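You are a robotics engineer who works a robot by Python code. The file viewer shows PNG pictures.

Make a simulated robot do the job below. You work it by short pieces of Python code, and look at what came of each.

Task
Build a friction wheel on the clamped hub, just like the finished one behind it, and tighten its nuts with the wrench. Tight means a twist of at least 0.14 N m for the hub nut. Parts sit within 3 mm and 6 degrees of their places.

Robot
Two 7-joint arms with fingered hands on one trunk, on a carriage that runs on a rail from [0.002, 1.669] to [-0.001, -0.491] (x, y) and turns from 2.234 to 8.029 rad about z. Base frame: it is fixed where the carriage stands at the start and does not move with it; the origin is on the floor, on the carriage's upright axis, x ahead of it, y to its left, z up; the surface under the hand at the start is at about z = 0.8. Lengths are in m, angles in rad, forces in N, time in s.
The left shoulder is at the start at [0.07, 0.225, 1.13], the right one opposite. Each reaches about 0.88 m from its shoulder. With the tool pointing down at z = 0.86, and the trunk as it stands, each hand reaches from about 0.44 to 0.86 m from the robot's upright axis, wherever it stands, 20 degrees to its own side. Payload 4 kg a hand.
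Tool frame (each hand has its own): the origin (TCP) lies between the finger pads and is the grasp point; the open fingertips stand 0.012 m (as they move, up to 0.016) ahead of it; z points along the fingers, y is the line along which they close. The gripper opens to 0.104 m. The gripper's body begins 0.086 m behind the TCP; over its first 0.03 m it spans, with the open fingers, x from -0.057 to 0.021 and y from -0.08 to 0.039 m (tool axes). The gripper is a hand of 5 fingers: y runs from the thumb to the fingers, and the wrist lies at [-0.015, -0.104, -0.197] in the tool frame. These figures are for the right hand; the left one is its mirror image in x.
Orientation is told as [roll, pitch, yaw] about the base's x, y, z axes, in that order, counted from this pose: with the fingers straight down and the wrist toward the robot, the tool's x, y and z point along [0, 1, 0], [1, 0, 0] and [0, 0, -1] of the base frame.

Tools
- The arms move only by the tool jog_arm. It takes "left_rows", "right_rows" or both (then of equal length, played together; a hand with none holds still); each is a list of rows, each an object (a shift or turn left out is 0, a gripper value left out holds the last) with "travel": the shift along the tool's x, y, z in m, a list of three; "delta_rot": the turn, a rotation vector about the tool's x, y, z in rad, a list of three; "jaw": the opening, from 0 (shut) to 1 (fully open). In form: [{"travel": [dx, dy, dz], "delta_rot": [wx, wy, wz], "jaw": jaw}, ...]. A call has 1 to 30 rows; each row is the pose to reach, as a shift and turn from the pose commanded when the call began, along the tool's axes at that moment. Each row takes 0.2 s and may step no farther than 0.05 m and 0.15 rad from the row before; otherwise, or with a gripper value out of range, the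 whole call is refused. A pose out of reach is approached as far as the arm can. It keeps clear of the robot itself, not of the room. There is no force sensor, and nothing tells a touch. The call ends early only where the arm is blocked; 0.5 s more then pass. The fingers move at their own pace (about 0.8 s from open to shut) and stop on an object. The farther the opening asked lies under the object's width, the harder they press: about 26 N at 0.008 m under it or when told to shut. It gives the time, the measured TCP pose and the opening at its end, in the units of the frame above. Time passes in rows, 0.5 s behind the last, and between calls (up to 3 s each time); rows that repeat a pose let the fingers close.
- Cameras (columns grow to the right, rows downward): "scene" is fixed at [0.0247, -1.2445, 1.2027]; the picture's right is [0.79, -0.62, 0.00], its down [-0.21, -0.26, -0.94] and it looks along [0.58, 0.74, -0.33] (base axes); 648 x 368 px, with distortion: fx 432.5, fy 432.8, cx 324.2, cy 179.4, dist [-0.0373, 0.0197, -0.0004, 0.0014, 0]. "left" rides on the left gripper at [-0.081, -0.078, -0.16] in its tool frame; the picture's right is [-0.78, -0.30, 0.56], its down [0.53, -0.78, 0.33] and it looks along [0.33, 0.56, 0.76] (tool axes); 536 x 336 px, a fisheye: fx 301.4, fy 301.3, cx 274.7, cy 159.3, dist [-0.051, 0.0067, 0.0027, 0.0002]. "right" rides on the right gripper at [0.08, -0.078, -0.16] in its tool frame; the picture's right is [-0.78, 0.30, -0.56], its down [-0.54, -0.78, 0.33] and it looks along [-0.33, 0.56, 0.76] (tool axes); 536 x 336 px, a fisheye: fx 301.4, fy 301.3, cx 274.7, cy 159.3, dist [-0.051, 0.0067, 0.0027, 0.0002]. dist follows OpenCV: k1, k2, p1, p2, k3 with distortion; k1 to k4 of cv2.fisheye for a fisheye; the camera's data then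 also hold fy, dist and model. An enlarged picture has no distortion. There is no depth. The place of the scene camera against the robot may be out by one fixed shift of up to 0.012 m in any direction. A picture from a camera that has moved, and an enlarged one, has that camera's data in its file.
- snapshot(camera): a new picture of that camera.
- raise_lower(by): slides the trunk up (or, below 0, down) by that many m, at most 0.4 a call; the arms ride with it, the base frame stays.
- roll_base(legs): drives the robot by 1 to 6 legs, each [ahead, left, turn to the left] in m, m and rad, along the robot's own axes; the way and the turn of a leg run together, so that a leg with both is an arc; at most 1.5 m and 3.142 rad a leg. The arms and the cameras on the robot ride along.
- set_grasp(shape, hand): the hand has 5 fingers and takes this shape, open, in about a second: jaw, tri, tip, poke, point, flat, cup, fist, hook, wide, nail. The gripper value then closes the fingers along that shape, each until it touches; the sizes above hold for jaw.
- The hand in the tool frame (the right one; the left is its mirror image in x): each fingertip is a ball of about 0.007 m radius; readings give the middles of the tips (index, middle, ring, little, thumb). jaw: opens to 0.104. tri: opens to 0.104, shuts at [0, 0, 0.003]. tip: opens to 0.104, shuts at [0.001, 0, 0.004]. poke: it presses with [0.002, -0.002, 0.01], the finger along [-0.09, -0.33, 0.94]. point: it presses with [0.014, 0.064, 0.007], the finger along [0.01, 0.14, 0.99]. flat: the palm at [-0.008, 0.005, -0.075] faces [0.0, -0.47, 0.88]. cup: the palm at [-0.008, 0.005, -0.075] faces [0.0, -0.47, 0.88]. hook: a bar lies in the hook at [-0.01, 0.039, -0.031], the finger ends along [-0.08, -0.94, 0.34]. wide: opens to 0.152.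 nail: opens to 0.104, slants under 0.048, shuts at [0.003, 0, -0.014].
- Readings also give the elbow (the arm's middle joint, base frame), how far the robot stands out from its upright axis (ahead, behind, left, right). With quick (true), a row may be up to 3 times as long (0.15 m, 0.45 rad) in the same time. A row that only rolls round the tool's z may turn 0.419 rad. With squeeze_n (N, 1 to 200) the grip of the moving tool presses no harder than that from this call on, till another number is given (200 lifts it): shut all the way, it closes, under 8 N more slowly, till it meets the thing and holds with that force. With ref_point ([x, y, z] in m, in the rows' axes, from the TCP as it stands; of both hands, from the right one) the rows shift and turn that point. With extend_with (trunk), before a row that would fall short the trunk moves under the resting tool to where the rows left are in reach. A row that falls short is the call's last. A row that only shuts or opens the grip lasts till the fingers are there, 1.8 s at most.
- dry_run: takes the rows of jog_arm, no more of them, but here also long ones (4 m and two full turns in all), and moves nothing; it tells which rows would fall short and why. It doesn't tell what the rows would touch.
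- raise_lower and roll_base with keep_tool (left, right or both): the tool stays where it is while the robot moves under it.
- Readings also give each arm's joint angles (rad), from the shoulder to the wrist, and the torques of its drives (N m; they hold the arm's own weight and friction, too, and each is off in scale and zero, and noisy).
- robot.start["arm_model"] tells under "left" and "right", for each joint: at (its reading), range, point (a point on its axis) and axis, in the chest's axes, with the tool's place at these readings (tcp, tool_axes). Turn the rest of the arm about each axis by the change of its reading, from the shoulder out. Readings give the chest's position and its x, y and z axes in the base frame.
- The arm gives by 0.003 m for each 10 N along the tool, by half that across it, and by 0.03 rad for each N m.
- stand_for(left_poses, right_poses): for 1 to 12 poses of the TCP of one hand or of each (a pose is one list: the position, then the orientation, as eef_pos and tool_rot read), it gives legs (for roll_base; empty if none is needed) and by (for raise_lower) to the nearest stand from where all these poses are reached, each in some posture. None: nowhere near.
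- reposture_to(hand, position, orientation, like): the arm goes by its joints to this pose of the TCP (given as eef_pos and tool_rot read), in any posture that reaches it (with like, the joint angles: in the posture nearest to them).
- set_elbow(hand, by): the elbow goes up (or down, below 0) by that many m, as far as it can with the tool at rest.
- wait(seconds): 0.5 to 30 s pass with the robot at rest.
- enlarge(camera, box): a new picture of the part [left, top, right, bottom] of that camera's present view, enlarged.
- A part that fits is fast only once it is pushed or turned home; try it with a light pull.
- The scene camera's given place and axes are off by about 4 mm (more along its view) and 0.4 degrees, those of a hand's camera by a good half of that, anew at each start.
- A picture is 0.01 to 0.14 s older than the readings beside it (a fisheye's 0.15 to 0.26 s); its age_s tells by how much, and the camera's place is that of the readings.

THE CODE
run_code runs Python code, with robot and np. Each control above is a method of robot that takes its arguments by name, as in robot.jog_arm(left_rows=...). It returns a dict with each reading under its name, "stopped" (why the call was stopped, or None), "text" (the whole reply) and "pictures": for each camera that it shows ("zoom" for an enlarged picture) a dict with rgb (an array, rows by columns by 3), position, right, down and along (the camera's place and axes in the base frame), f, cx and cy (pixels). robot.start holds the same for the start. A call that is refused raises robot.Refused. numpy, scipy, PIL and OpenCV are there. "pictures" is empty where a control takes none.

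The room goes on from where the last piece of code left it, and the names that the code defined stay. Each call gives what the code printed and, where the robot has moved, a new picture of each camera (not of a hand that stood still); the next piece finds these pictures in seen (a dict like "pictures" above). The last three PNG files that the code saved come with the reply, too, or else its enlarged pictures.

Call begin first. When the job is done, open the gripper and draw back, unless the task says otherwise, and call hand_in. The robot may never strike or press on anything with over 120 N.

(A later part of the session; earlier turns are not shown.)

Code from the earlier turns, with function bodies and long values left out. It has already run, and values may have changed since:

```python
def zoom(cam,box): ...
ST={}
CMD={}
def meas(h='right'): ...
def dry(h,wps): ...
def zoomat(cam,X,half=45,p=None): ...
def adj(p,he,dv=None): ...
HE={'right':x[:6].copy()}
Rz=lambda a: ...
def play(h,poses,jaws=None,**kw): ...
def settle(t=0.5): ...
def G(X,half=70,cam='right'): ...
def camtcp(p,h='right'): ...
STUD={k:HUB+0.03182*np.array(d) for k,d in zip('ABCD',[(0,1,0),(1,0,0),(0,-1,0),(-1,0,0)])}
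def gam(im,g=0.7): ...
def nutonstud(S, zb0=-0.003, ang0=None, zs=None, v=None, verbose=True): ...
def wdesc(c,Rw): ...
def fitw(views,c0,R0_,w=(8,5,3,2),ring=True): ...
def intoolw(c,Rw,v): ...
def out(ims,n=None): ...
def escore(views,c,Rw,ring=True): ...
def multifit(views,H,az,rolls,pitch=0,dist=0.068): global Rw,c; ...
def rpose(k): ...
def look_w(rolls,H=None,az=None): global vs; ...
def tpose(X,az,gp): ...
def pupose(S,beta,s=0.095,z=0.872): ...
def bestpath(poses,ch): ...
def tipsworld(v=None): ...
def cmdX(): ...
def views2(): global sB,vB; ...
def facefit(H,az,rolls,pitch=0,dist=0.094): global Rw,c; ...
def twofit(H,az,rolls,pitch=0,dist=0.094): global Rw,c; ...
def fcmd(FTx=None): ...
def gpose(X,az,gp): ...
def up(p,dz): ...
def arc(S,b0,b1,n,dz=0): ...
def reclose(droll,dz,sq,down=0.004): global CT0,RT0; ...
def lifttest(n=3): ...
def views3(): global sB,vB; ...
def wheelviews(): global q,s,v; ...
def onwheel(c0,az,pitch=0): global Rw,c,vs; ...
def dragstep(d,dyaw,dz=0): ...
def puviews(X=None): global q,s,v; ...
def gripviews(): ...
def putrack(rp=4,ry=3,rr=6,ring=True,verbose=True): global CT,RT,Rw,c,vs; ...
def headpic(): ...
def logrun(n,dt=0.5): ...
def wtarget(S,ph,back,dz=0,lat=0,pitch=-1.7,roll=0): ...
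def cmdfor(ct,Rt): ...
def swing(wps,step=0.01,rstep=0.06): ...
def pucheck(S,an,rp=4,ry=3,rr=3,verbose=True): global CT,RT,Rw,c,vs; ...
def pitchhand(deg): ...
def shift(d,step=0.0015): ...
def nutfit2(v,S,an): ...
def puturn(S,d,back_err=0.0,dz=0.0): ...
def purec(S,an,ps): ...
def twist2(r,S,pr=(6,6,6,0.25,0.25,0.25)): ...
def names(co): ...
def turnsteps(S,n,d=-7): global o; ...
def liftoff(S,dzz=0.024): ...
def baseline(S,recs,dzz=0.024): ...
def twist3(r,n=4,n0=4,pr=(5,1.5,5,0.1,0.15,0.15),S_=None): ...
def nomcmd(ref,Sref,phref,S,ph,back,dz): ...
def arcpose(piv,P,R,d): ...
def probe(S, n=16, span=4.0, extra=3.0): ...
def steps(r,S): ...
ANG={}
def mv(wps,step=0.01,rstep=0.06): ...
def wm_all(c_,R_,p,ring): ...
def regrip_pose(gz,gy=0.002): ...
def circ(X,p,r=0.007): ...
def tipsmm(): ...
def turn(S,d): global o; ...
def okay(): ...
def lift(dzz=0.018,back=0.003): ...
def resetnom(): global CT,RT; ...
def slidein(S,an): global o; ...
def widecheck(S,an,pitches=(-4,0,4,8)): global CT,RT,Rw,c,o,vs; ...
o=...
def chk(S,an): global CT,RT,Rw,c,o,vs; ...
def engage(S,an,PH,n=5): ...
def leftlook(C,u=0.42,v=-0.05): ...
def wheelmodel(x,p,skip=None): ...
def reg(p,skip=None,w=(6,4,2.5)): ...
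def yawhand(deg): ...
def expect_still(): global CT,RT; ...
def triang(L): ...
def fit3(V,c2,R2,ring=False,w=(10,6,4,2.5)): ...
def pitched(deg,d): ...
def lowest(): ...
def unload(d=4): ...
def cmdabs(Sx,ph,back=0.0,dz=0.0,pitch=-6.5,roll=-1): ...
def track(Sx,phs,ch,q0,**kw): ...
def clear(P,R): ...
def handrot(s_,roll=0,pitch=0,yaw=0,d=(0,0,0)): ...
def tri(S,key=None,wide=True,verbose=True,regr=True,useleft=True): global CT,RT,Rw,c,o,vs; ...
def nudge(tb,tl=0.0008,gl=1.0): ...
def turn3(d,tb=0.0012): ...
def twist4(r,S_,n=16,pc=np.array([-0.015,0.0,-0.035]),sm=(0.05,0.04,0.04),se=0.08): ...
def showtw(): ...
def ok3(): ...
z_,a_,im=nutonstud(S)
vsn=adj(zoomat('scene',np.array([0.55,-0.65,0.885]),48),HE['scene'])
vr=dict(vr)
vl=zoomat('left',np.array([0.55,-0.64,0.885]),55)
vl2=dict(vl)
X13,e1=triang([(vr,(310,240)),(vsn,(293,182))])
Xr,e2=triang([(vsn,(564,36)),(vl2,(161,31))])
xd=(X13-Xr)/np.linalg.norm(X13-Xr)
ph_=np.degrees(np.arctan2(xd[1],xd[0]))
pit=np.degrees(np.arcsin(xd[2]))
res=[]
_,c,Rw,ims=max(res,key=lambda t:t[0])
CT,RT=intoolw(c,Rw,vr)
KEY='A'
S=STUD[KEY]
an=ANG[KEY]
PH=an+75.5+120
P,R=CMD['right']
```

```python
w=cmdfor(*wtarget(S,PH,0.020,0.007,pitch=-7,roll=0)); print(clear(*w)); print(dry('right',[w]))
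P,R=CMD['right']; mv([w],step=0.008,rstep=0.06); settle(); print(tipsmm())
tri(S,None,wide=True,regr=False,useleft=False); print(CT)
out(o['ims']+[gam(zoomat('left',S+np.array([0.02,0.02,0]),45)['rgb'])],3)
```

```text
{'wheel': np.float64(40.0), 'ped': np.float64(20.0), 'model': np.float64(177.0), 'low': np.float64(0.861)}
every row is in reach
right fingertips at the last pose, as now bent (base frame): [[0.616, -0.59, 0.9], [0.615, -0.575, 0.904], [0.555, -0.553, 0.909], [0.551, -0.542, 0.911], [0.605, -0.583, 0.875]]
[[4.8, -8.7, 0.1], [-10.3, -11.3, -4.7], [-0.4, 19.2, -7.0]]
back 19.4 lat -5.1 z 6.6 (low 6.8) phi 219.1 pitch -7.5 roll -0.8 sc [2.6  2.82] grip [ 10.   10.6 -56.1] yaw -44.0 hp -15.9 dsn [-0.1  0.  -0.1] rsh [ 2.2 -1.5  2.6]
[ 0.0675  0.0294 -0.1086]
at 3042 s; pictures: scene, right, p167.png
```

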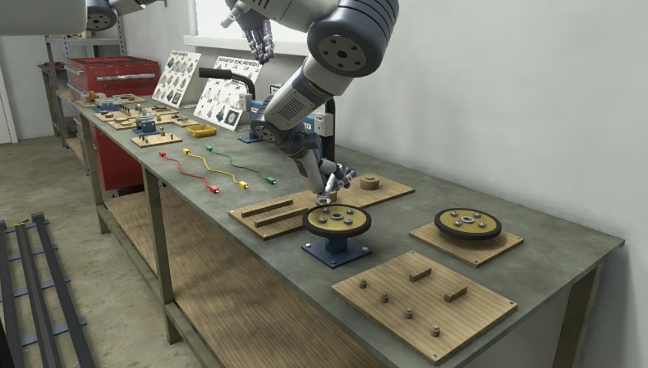

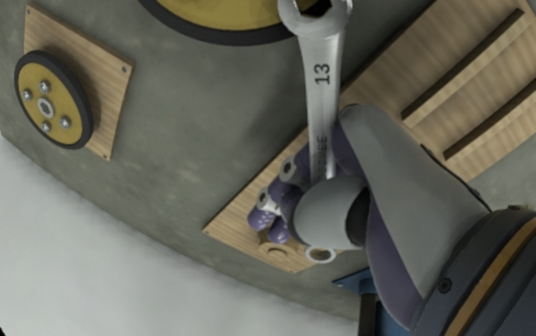

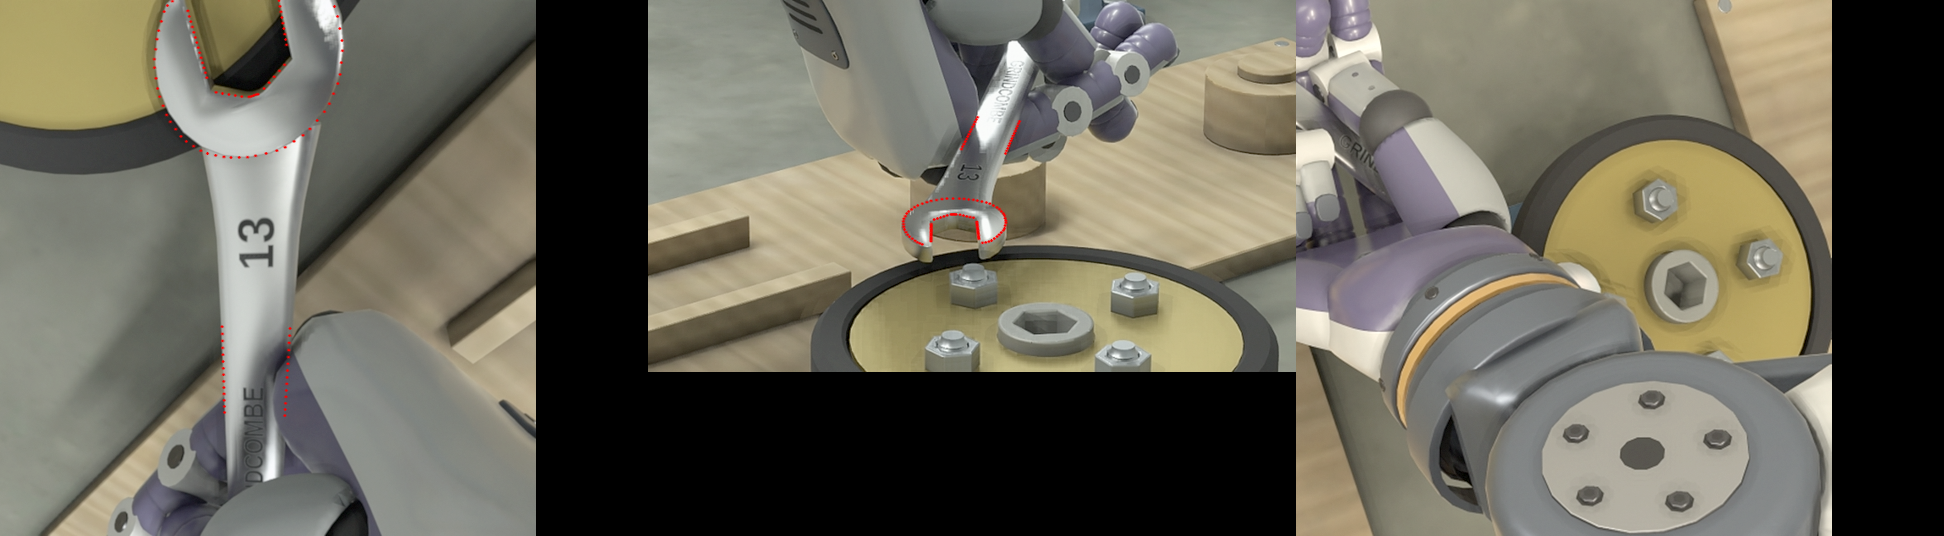

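```python
P,R=CMD['right']; P1=P-o['jl']*o['lat']; mv([(P1,R),(P1+np.array([0,0,0.0025-o['low']]),R)],step=0.003); settle()
tri(S,None,wide=False,regr=False,useleft=False)
if abs(o['lat'])<0.003: nudge(0.013,tl=0.001)
out(o['ims'],2)
```

```text
back 19.0 lat -0.1 z 2.4 (low 2.5) phi 219.1 pitch -7.6 roll -0.2 sc [2.56 2.79] grip [ 10.    9.9 -56.4] yaw -43.9 hp -16.2 dsn [-0.1  0.  -0.1] rsh [ 2.1 -1.7  4.8]
back 14.2 lat 0.3 z 1.2 (low 1.2) phi 218.8 pitch -8.2 roll 0.0 sc [2.66 2.79] grip [ 10.4  10.8 -56.5] yaw -44.2 hp -16.7 dsn [-0.  -0.1 -0.1] rsh [ 1.6 -1.2  2.3]
at 3046 s; pictures: scene, right, p168.png
```

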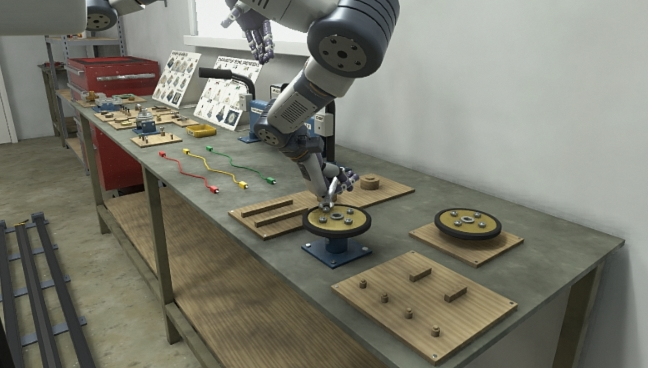

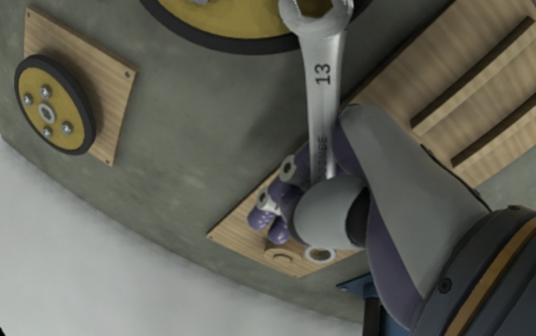

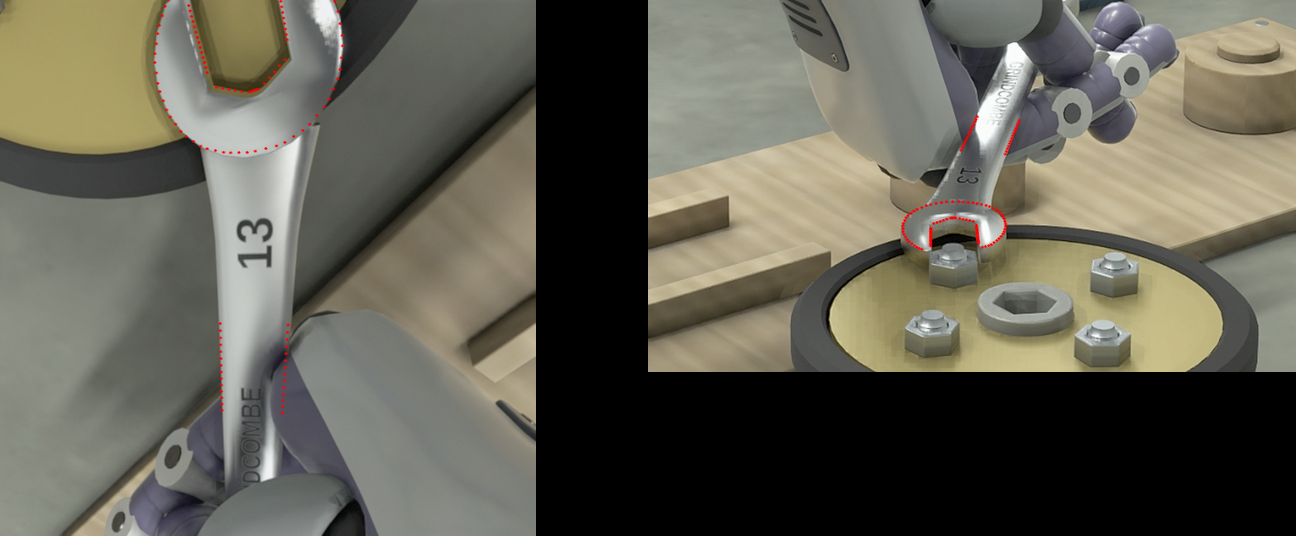

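```python
nudge(0.007,tl=0.0006)
if o['back']<0.009 and abs(o['lat'])<0.0015: nudge(0.0015,tl=0.0005,gl=0.5)
print(clear(*meas()),CT,tipsmm())
out(o['ims']+[gam(zoomat('scene',S,27)['rgb'])],3)
```

```text
back 4.6 lat -0.8 z 1.2 (low 1.3) phi 219.3 pitch -7.8 roll -0.8 sc [2.65 2.81] grip [ 10.4  11.3 -56. ] yaw -43.7 hp -16.2 dsn [ 0.1 -0.1 -0.1] rsh [1.1 0.8 2.1]
back 3.4 lat -0.6 z 0.5 (low 0.7) phi 218.8 pitch -7.5 roll -1.0 sc [2.66 2.85] grip [ 10.2  11.3 -56.1] yaw -44.2 hp -16.1 dsn [ 0.1 -0.1 -0.1] rsh [ 1.  -0.5  2.1]
{'wheel': np.float64(18.0), 'ped': np.float64(19.0), 'model': np.float64(163.0), 'low': np.float64(0.858)} [ 0.0675  0.0304 -0.1088] [[4.9, -8.4, 0.5], [-10.3, -11.3, -4.7], [-0.4, 19.2, -7.0]]
at 3049 s; pictures: scene, right, p169.png
```

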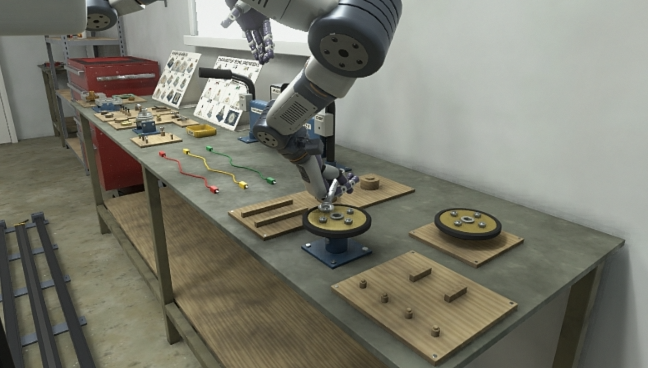

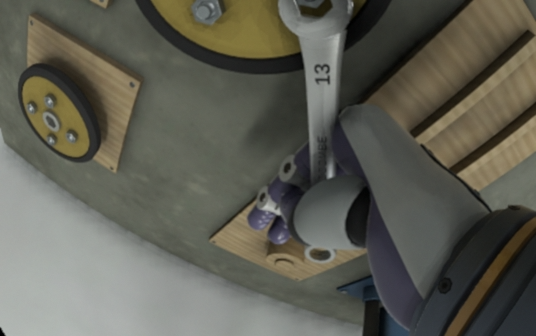

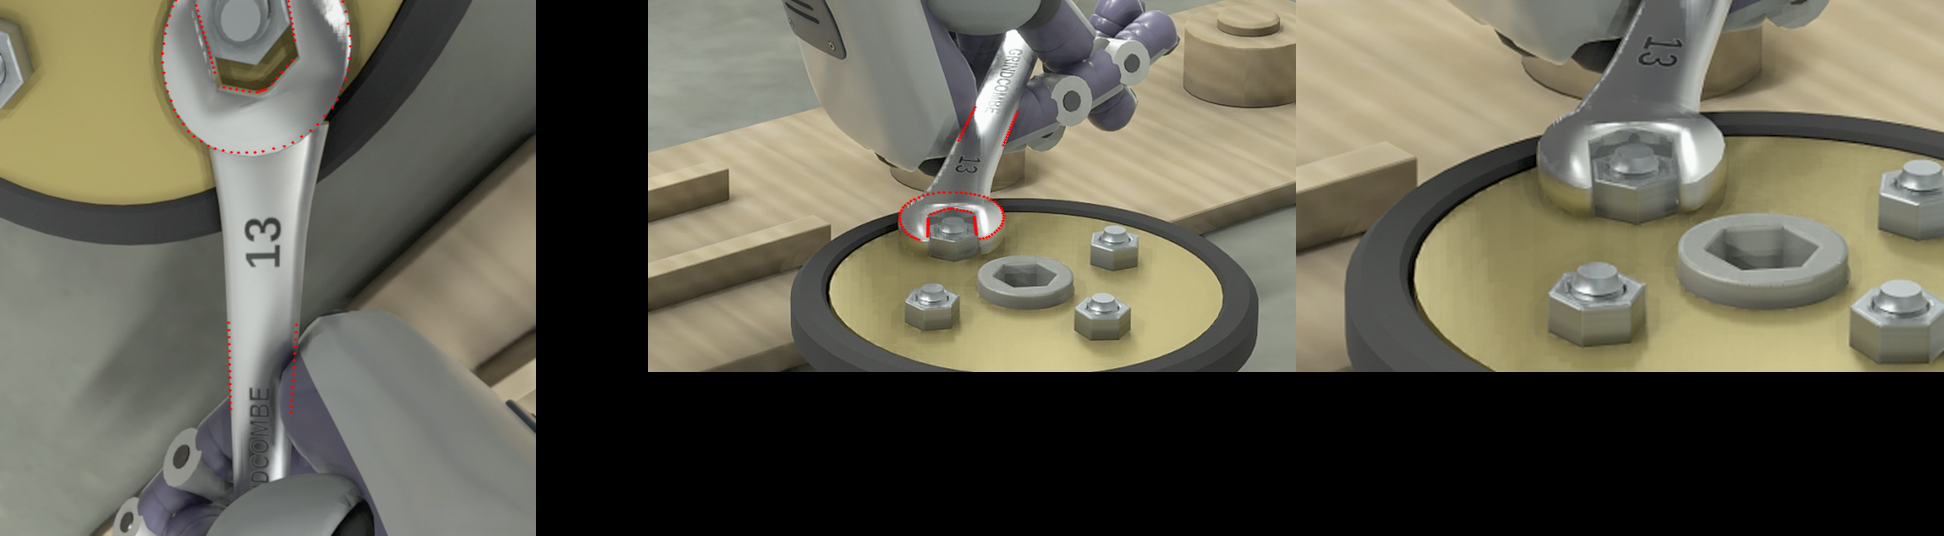

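```python
nudge(0.0008,tl=0.0003,gl=0.5)
if o['back']<0.002:
    unload(5); settle(); tri(S,KEY,wide=False,regr=False,useleft=False)
print(clear(*meas()),CT,tipsmm())
out(o['ims']+[gam(zoomat('scene',S,27)['rgb'])],3)
```

```text
back -0.3 lat -0.5 z 0.7 (low 0.9) phi 218.4 pitch -7.6 roll -2.9 sc [2.64 2.76] grip [ 10.2  10.7 -56.6] yaw -44.7 hp -16.3 dsn [ 0.  -0.1 -0. ] rsh [ 1.4 -1.   1.8]
back 0.6 lat -0.4 z 0.2 (low 0.3) phi 222.9 pitch -7.6 roll -3.1 sc [2.51 2.79] grip [ 10.8  10.1 -57. ] yaw -45.3 hp -16.2 dsn [-0.  -0.1 -0.1] rsh [ 1.6 -1.2  2.1]
{'wheel': np.float64(16.0), 'ped': np.float64(20.0), 'model': np.float64(171.0), 'low': np.float64(0.858)} [ 0.0671  0.0293 -0.1107] [[4.9, -8.4, 0.5], [-10.3, -11.3, -4.7], [-0.4, 19.2, -7.0]]
at 3052 s; pictures: scene, right, p170.png
```

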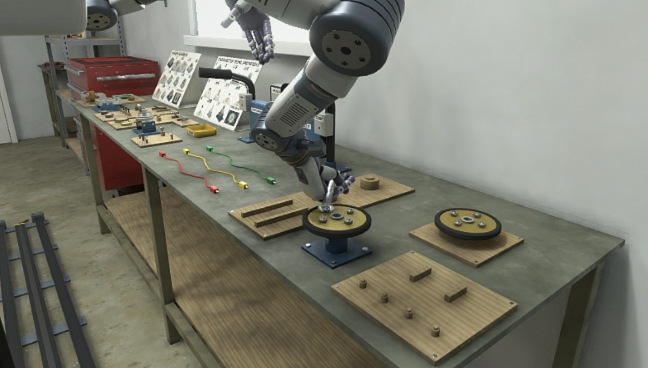

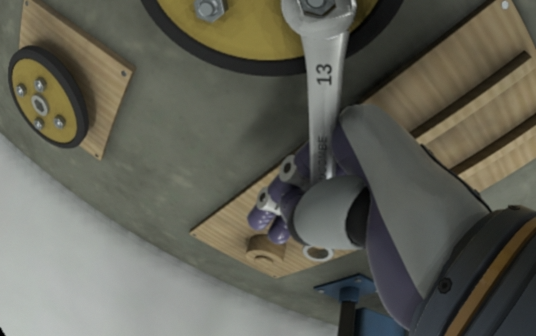

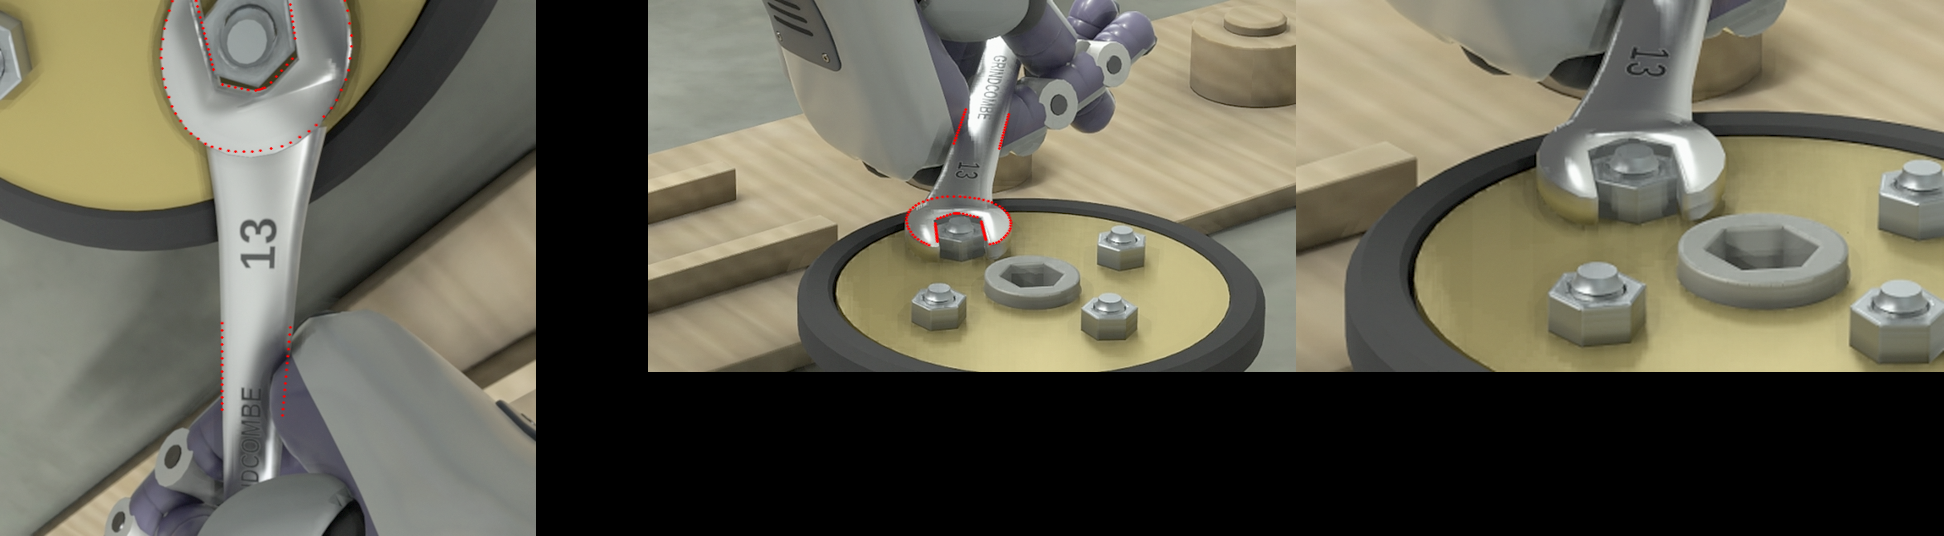

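```python
P,R=CMD['right']; play('right',[(P,R)]*3,jaws=[0.13]*3); settle(); print(tipsmm())
tri(S,KEY,wide=True,regr=False,useleft=False); print(CT)
P,R=meas()
out(o['ims']+[gam(zoomat('scene',P+R@np.array([0,0.01,-0.04]),35)['rgb']),gam(zoom('right',[220,110,380,270])['rgb']),gam(zoomat('left',P+R@np.array([-0.01,0,-0.03]),35)['rgb'])],3)
```

```text
[[8.0, 11.6, 4.0], [-9.0, 13.9, 3.5], [-0.1, -14.4, 2.9]]
back -1.2 lat -0.2 z 0.6 (low 1.1) phi 219.9 pitch -1.0 roll -4.2 sc [2.63 2.82] grip [ 15.1  14.5 -54.3] yaw -49.3 hp -10.0 dsn [ 0.1 -0.1 -0.1] rsh [ 1.3 -1.   5.9]
[ 0.0687  0.0253 -0.1128]
at 3054 s; pictures: scene, right, p171.png
```

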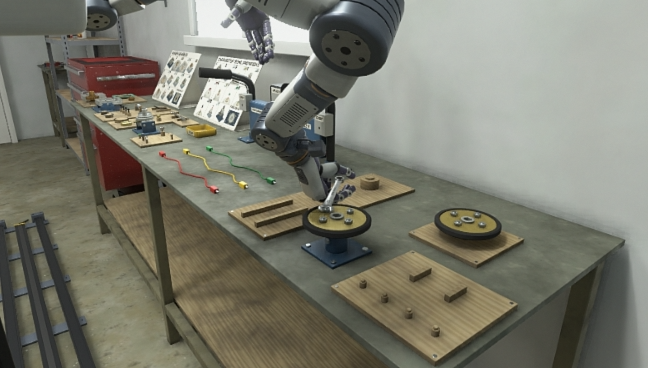

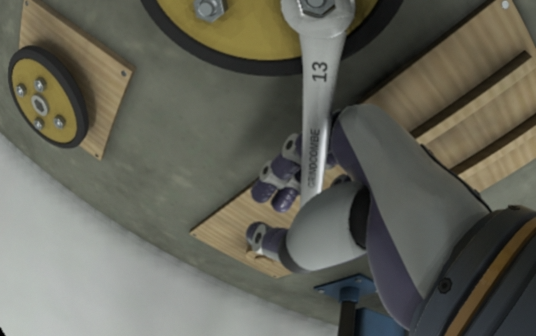

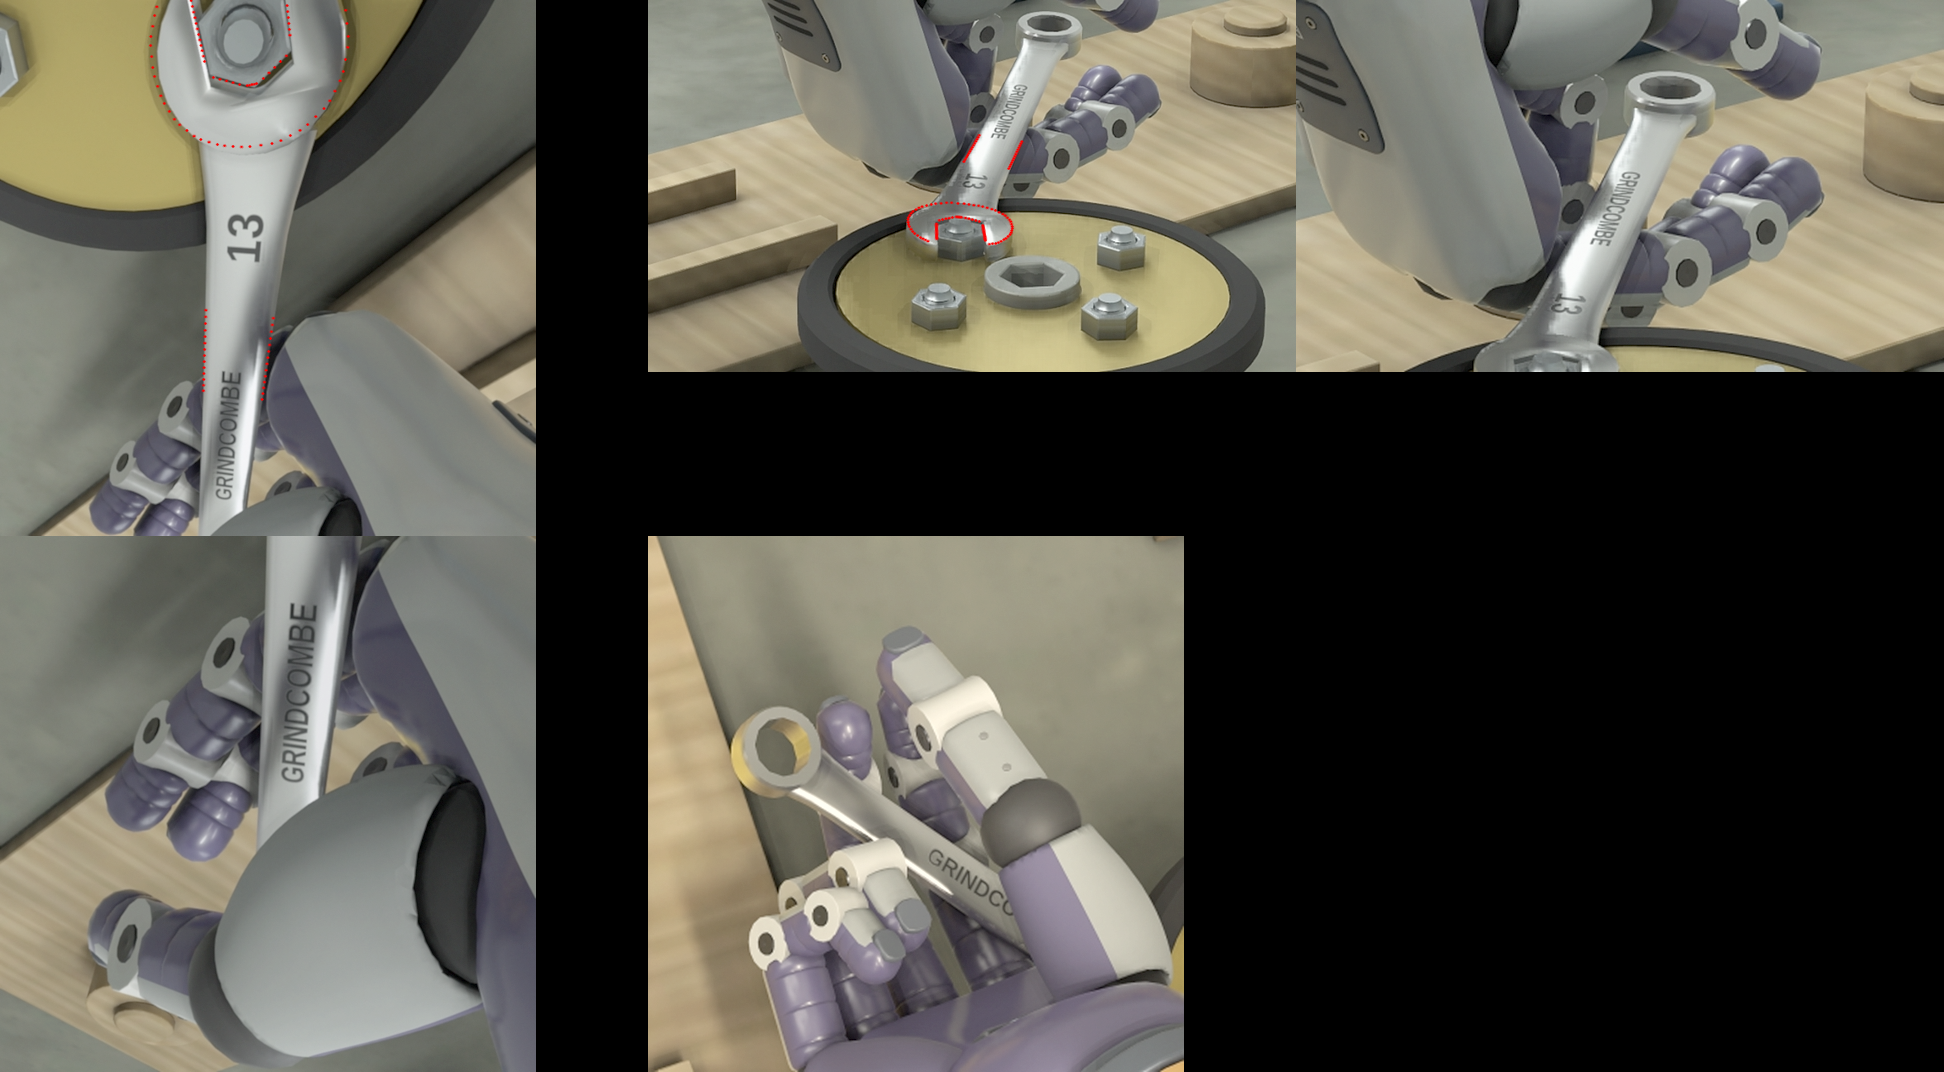

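```python
P,R=meas(); za=adj(zoomat('scene',P+R@np.array([0,0.01,-0.04]),35),HE['scene']); zb=adj(zoom('right',[220,110,380,270]),HE['right']); zb['position']=zb['position']-np.array([0.0015,-0.001,0.002])
Pc,Rc_=camtcp(zb)
for nm,ua,ub in (('PIP',(390,272),(224,116)),('DIP',(469,231),(150,194)),('tipI',(493,188),(138,262)),('tipM',(443,175),(200,290)),('GRIND G',(332,176),(292,238))):
    X,e=triang([(za,ua),(zb,ub)]); print(nm,(Rc_.T@(X-Pc)*1e3).round(1),X.round(4),e)
print(Pc,P,CMD['right'][0],Rc_.round(2))
# wrench pose with the jaw pinned on the nut, ring in the scene view
res=[]
vr=G(S+np.array([0.03,0.025,0]),110); vr=dict(vr); vr['position']=vr['position']-np.array([0.0015,-0.001,0.002]); vsn=adj(zoomat('scene',S+np.array([0.05,0.04,0]),48),HE['scene'])
for ph_ in (219,223):
    ct,Rt=wtarget(S,ph_,0.0005,-0.001,0,-1.5,0); c1,R1,ims,d=fitw([vr,vsn],ct,Rt,w=(8,5,3,2),ring=True); res.append((sum(escore([vr,vsn],c1,R1,True)),c1,R1,ims)); print(round(res[-1][0],2),wdesc(c1,R1),round(d*1e3,1))
_,c,Rw,ims=max(res,key=lambda t:t[0]); CT,RT=intoolw(c,Rw,vr); vs=[vr,vsn]
for s_ in (0.068,0.08,0.09,0.1,0.11,0.13,0.152): print(s_,((CT+RT@np.array([-s_,-0.0026,-0.003]))*1e3).round(0),(c+Rw@np.array([-s_,-0.0026,-0.003])).round(4))
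out(ims,2)
```

```text
PIP [ 19.8  26.6 -33.3] [ 0.5642 -0.6114  0.8621] [np.float64(0.5), np.float64(0.5)]
DIP [18.2 18.2 -9.7] [ 0.589  -0.6097  0.8657] [np.float64(1.0), np.float64(1.1)]
tipI [ 9.2 10.9  4. ] [ 0.6039 -0.6008  0.87  ] [np.float64(1.0), np.float64(1.0)]
tipM [-6.3 12.2  2.3] [ 0.602  -0.5853  0.8689] [np.float64(0.7), np.float64(0.7)]
GRIND G [ -0.    9.7 -37.1] [ 0.5639 -0.5914  0.8793] [np.float64(1.9), np.float64(2.4)]
[ 0.6022 -0.5915  0.8814] [ 0.6052 -0.5926  0.8835] [ 0.6069 -0.5883  0.8801] [[-0.   -0.2   0.98]
 [-1.   -0.01 -0.  ]
 [ 0.01 -0.98 -0.2 ]]
8.9 c [ 0.4881 -0.6583  0.8745] yaw -140.7 pitch(head up) -1.9 roll(+Y up) -4.0 -0.1
7.85 c [ 0.4883 -0.6583  0.8744] yaw -137.4 pitch(head up) -2.3 roll(+Y up) -3.6 -0.3
0.068 [ 22.  20. -60.] [ 0.5389 -0.613   0.8739]
0.08 [ 14.  18. -51.] [ 0.5482 -0.6054  0.8743]
0.09 [  8.  16. -44.] [ 0.5559 -0.599   0.8746]
0.1 [  1.  14. -36.] [ 0.5636 -0.5927  0.8749]
0.11 [ -5.  12. -29.] [ 0.5714 -0.5864  0.8753]
0.13 [-18.   8. -14.] [ 0.5868 -0.5737  0.8759]
0.152 [-32.   4.   2.] [ 0.6038 -0.5597  0.8766]
at 3054 s; pictures: p172.png
```

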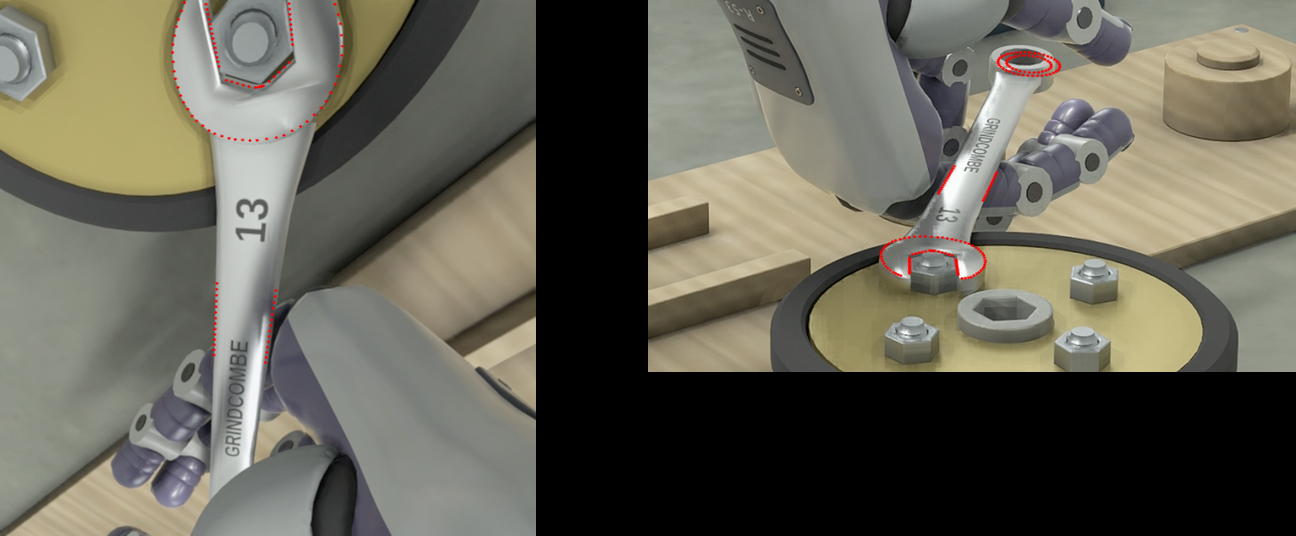

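```python
Pcm,Rcm=CMD['right']; Pc,Rc_=camtcp(zb); OFFP=Pcm-Pc; OFFR=Rcm@Rc_.T
PHB=226.0
def hline(s_,ph=PHB): 
    a=np.radians(ph); return S[:2]-s_*np.array([np.cos(a),np.sin(a)])+(-0.0026)*np.array([-np.sin(a),np.cos(a)])
az0=np.degrees(np.arctan2(Rc_[1,0],Rc_[0,0]))%360; print(az0)
def slidepose(t,dz=0.0,zc1=0.0035,s1=0.109):
    az=(az0+PHB-219.3)*(1-t)+PHB*t; R_=Rz(np.radians(az-az0))@Rc_
    zc=-0.044+(zc1+0.044)*t; sc_=0.089+(s1-0.089)*t
    hz=np.interp(zc+0.008*(1-t),[-0.044,-0.033,-0.010,0.004],[-0.0089,-0.0092,-0.0074,-0.0044])
    X=R_@np.array([0.009,0.016+(0.005-0.016)*t,zc]); P_=np.r_[hline(sc_)-X[:2],Pc[2]-(hz+0.0089)+(sc_-0.089)*0.04-0.0005*min(1,t*3)+dz]
    return P_,R_
def tocmd(P_,R_): return P_+OFFP,OFFR@R_
for t in np.linspace(0,1,7):
    P_,R_=slidepose(t); ring=np.r_[hline(0.152),0.877]; print(round(t,2),P_.round(4),clear(P_,R_),'ring in tool',(R_.T@(ring-P_)*1e3).round(0),'s130',(R_.T@(np.r_[hline(0.13),0.876]-P_)*1e3).round(0))
print(dry('right',[tocmd(*slidepose(t)) for t in (0,0.5,1)]))
mv([tocmd(*slidepose(0))],step=0.003,rstep=0.03); settle()
def wcheck(ph0=PHB):
    global c,Rw,CT,RT,vs
    vr=G(S+np.array([0.03,0.03,0]),110); vr=dict(vr); vr['position']=vr['position']-np.array([0.0015,-0.001,0.002]); vsn=adj(zoomat('scene',S+np.array([0.045,0.04,0]),48),HE['scene']); res=[]
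    for ph_ in (ph0-4,ph0,ph0+3):
      for pit in (-2,1.5):
        ct,Rt=wtarget(S,ph_,0.0005,-0.001,0,pit,0); c1,R1,ims,d=fitw([vr,vsn],ct,Rt,w=(8,5,3,2),ring=True); res.append((sum(escore([vr,vsn],c1,R1,True)),c1,R1,ims))
    sc,c,Rw,ims=max(res,key=lambda t:t[0]); CT,RT=intoolw(c,Rw,vr); vs=[vr,vsn]
    print('sc %.1f'%sc,wdesc(c,Rw),'off',((c-S)*1e3).round(1),'yaw %.1f'%np.degrees(np.arctan2(RT[2,0],RT[0,0])),'s118',((CT+RT@np.array([-0.118,-0.0026,-0.003]))*1e3).round(1))
    return ims
ims=wcheck()
out(ims,2)
```

```text
269.86316764694146
0.0 [ 0.5925 -0.579   0.8817] {'wheel': np.float64(16.0), 'ped': np.float64(30.0), 'model': np.float64(189.0), 'low': np.float64(0.856)} ring in tool [-31.   4.   3.] s130 [-17.   8. -13.]
0.17 [ 0.5883 -0.5831  0.8813] {'wheel': np.float64(27.0), 'ped': np.float64(26.0), 'model': np.float64(187.0), 'low': np.float64(0.855)} ring in tool [-35.   4.   3.] s130 [-19.   8. -12.]
0.33 [ 0.5833 -0.5849  0.8807] {'wheel': np.float64(37.0), 'ped': np.float64(22.0), 'model': np.float64(189.0), 'low': np.float64(0.855)} ring in tool [-38.   3.   2.] s130 [-20.   7. -10.]
0.5 [ 0.5781 -0.5845  0.8803] {'wheel': np.float64(48.0), 'ped': np.float64(19.0), 'model': np.float64(193.0), 'low': np.float64(0.854)} ring in tool [-39.   3.   1.] s130 [-19.   6.  -8.]
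0.67 [ 0.5732 -0.5819  0.8799] {'wheel': np.float64(57.0), 'ped': np.float64(15.0), 'model': np.float64(199.0), 'low': np.float64(0.854)} ring in tool [-39.   2.   1.] s130 [-17.   5.  -5.]
0.83 [ 0.569  -0.5772  0.8786] {'wheel': np.float64(62.0), 'ped': np.float64(12.0), 'model': np.float64(207.0), 'low': np.float64(0.853)} ring in tool [-37.   1.   1.] s130 [-15.   3.  -2.]
1.0 [ 0.5659 -0.5707  0.8773] {'wheel': np.float64(66.0), 'ped': np.float64(10.0), 'model': np.float64(216.0), 'low': np.float64(0.851)} ring in tool [-34.  -0.   2.] s130 [-12.   1.   3.]
every row is in reach
right fingertips at the last pose, as now bent (base frame): [[0.563, -0.58, 0.868], [0.575, -0.567, 0.866], [0.547, -0.517, 0.898], [0.551, -0.506, 0.902], [0.572, -0.577, 0.895]]
sc 8.5 c [ 0.4884 -0.6592  0.8751] yaw -137.8 pitch(head up) 0.9 roll(+Y up) -5.1 off [ 0.8 -0.1 -2. ] yaw -53.8 s118 [ -4.2  15.4 -16. ]
at 3057 s; pictures: scene, right, p173.png
```

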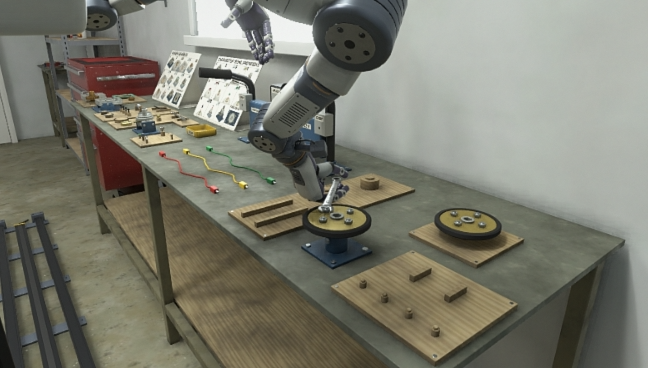

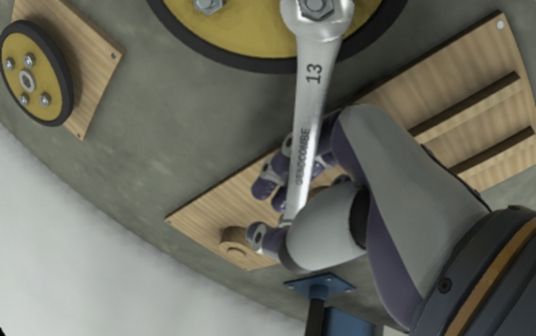

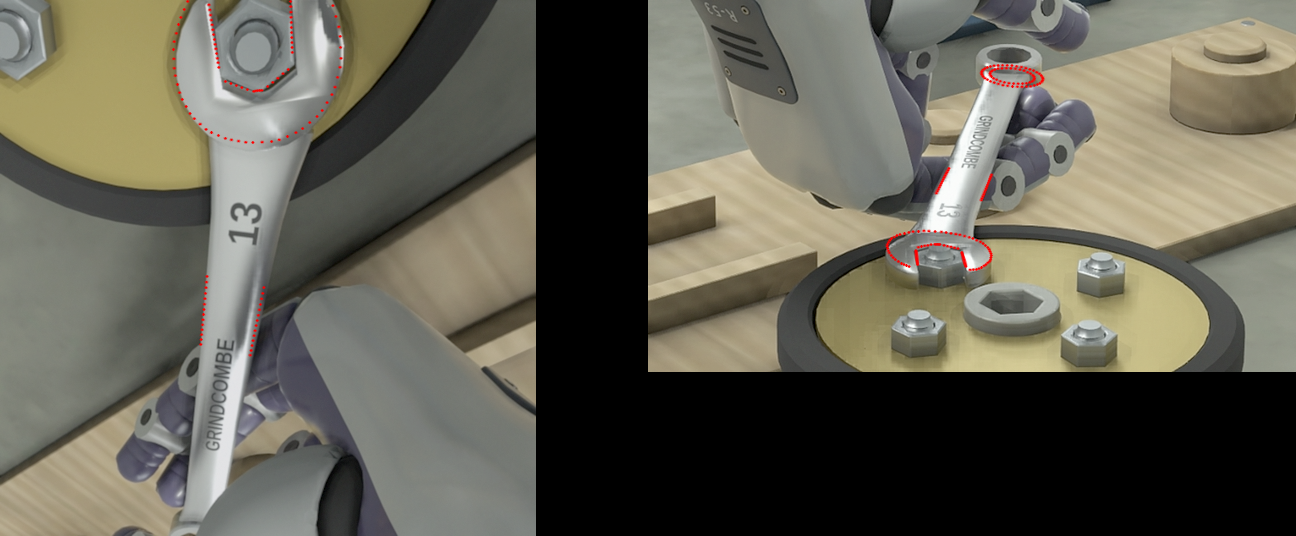

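```python
PHB=222.7
def slidepose(t,dz=0.0,zc1=0.0035,s1=0.109):
    az=276.6*(1-t)+PHB*t; R_=Rz(np.radians(az-az0))@Rc_
    zc=-0.035+(zc1+0.035)*t; sc_=0.095+(s1-0.095)*t
    hz=np.interp(zc+0.018*np.tan(np.radians(az-PHB))*0.8,[-0.044,-0.033,-0.010,0.004],[-0.0089,-0.0092,-0.0074,-0.0044])
    X=R_@np.array([0.009,0.016+(0.005-0.016)*t,zc]); P_=np.r_[hline(sc_,PHB)-X[:2],0.8814-(hz+0.0089)+(sc_-0.089)*0.04-0.0003+dz]
    return P_,R_
print(CMD['right'][0]-OFFP)
for t in np.linspace(0,1,7):
    P_,R_=slidepose(t); ring=np.r_[hline(0.152,PHB),0.877]; print(round(t,2),P_.round(4),clear(P_,R_),'ring in tool',(R_.T@(ring-P_)*1e3).round(0),'s130',(R_.T@(np.r_[hline(0.13,PHB),0.876]-P_)*1e3).round(0))
mv([tocmd(*slidepose(t)) for t in (0.1,0.2,0.3,0.4,0.5)],step=0.003,rstep=0.04); settle()
ims=wcheck(PHB); P,R=meas()
out(ims+[gam(zoomat('scene',P+R@np.array([0,0.01,-0.02]),30)['rgb'])],3)
```

```text
[ 0.5925 -0.579   0.8817]
0.0 [ 0.5918 -0.5794  0.8803] {'wheel': np.float64(16.0), 'ped': np.float64(30.0), 'model': np.float64(188.0), 'low': np.float64(0.854)} ring in tool [-25.   1.   9.] s130 [-12.   6.  -8.]
0.17 [ 0.5885 -0.5834  0.8803] {'wheel': np.float64(27.0), 'ped': np.float64(25.0), 'model': np.float64(187.0), 'low': np.float64(0.854)} ring in tool [-30.   1.   8.] s130 [-14.   6.  -7.]
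0.33 [ 0.5845 -0.5855  0.8802] {'wheel': np.float64(38.0), 'ped': np.float64(20.0), 'model': np.float64(188.0), 'low': np.float64(0.854)} ring in tool [-33.   2.   7.] s130 [-16.   5.  -5.]
0.5 [ 0.5803 -0.5856  0.8798] {'wheel': np.float64(49.0), 'ped': np.float64(16.0), 'model': np.float64(191.0), 'low': np.float64(0.854)} ring in tool [-36.   1.   6.] s130 [-16.   5.  -4.]
0.67 [ 0.5764 -0.5839  0.8791] {'wheel': np.float64(58.0), 'ped': np.float64(12.0), 'model': np.float64(196.0), 'low': np.float64(0.853)} ring in tool [-36.   1.   4.] s130 [-15.   3.  -2.]
0.83 [ 0.5731 -0.5804  0.8783] {'wheel': np.float64(63.0), 'ped': np.float64(11.0), 'model': np.float64(203.0), 'low': np.float64(0.852)} ring in tool [-36.   0.   3.] s130 [-14.   2.  -0.]
1.0 [ 0.5709 -0.5753  0.8775] {'wheel': np.float64(65.0), 'ped': np.float64(10.0), 'model': np.float64(210.0), 'low': np.float64(0.852)} ring in tool [-34.  -0.   2.] s130 [-12.   1.   3.]
sc 9.6 c [ 0.4879 -0.6582  0.8745] yaw -136.7 pitch(head up) -0.2 roll(+Y up) 0.5 off [ 0.3  0.9 -2.5] yaw -25.8 s118 [-7.2 12.  -8. ]
at 3061 s; pictures: scene, right, p174.png
```

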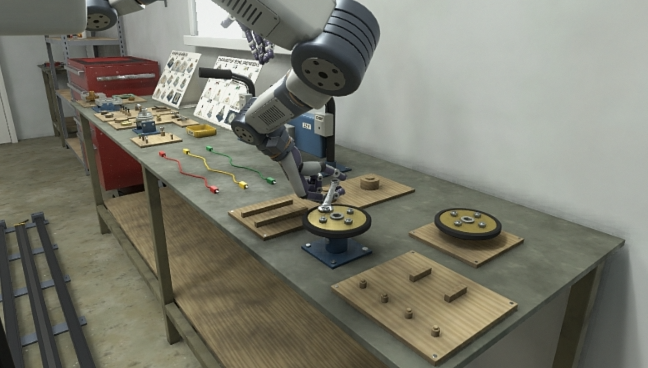

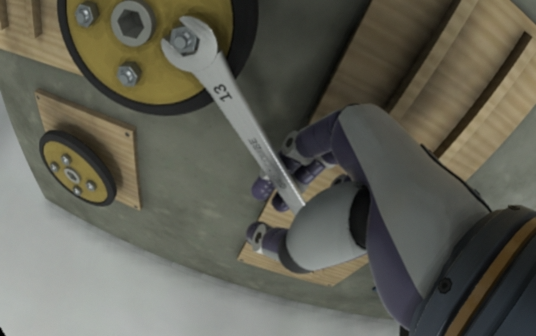

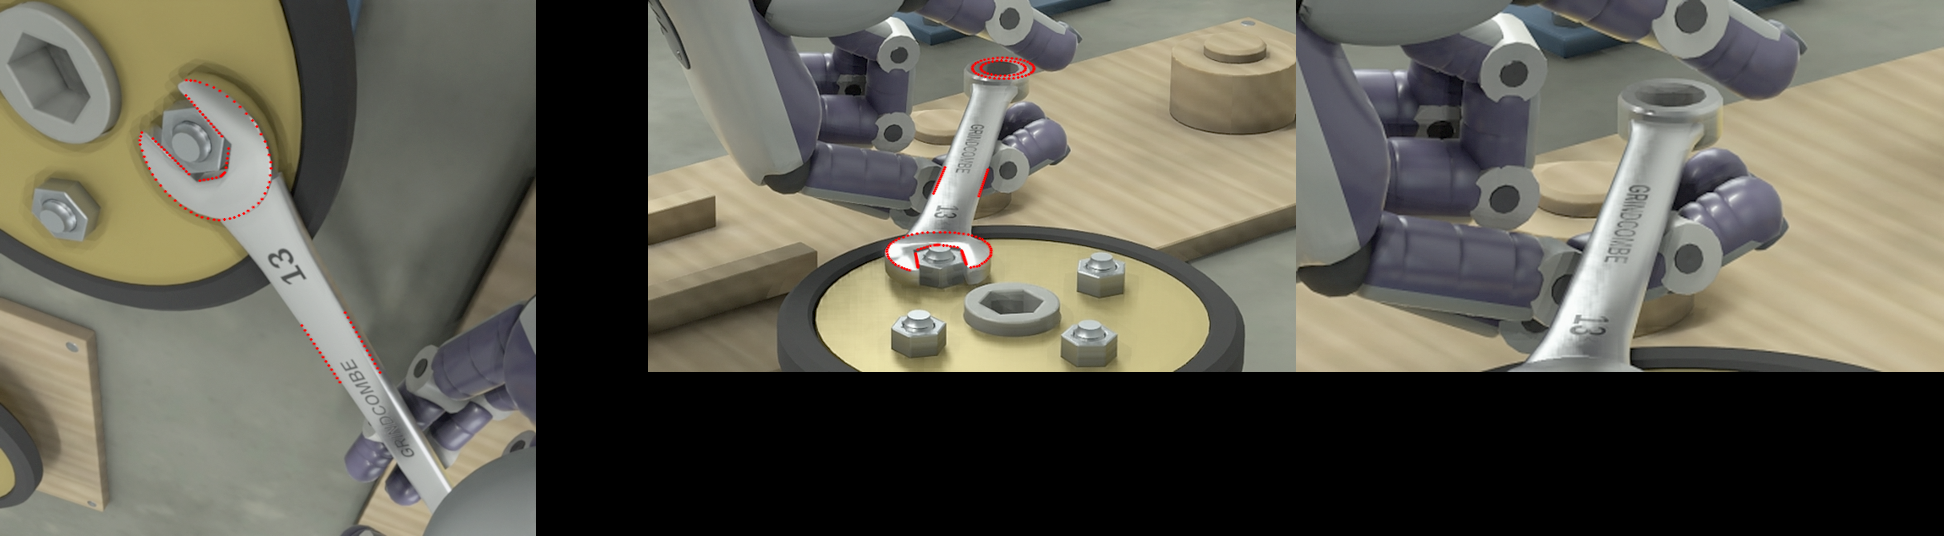

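```python
PHB=223.0
mv([tocmd(*slidepose(t,dz=-0.001*(t-0.5)*2)) for t in (0.6,0.7,0.8,0.9)],step=0.003,rstep=0.04); settle()
ims=wcheck(PHB); P,R=meas(); print(tipsmm())
out(ims+[gam(zoomat('scene',P+R@np.array([0,0.005,-0.01]),27)['rgb'])],3)
```

```text
sc 9.1 c [ 0.4863 -0.6583  0.8737] yaw -136.5 pitch(head up) 1.3 roll(+Y up) 0.1 off [-1.3  0.8 -3.4] yaw -5.0 s118 [-3.   9.6 -0. ]
[[8.6, 14.5, 5.1], [-9.0, 13.9, 3.5], [-0.1, -14.4, 2.9]]
at 3064 s; pictures: scene, right, p175.png
```

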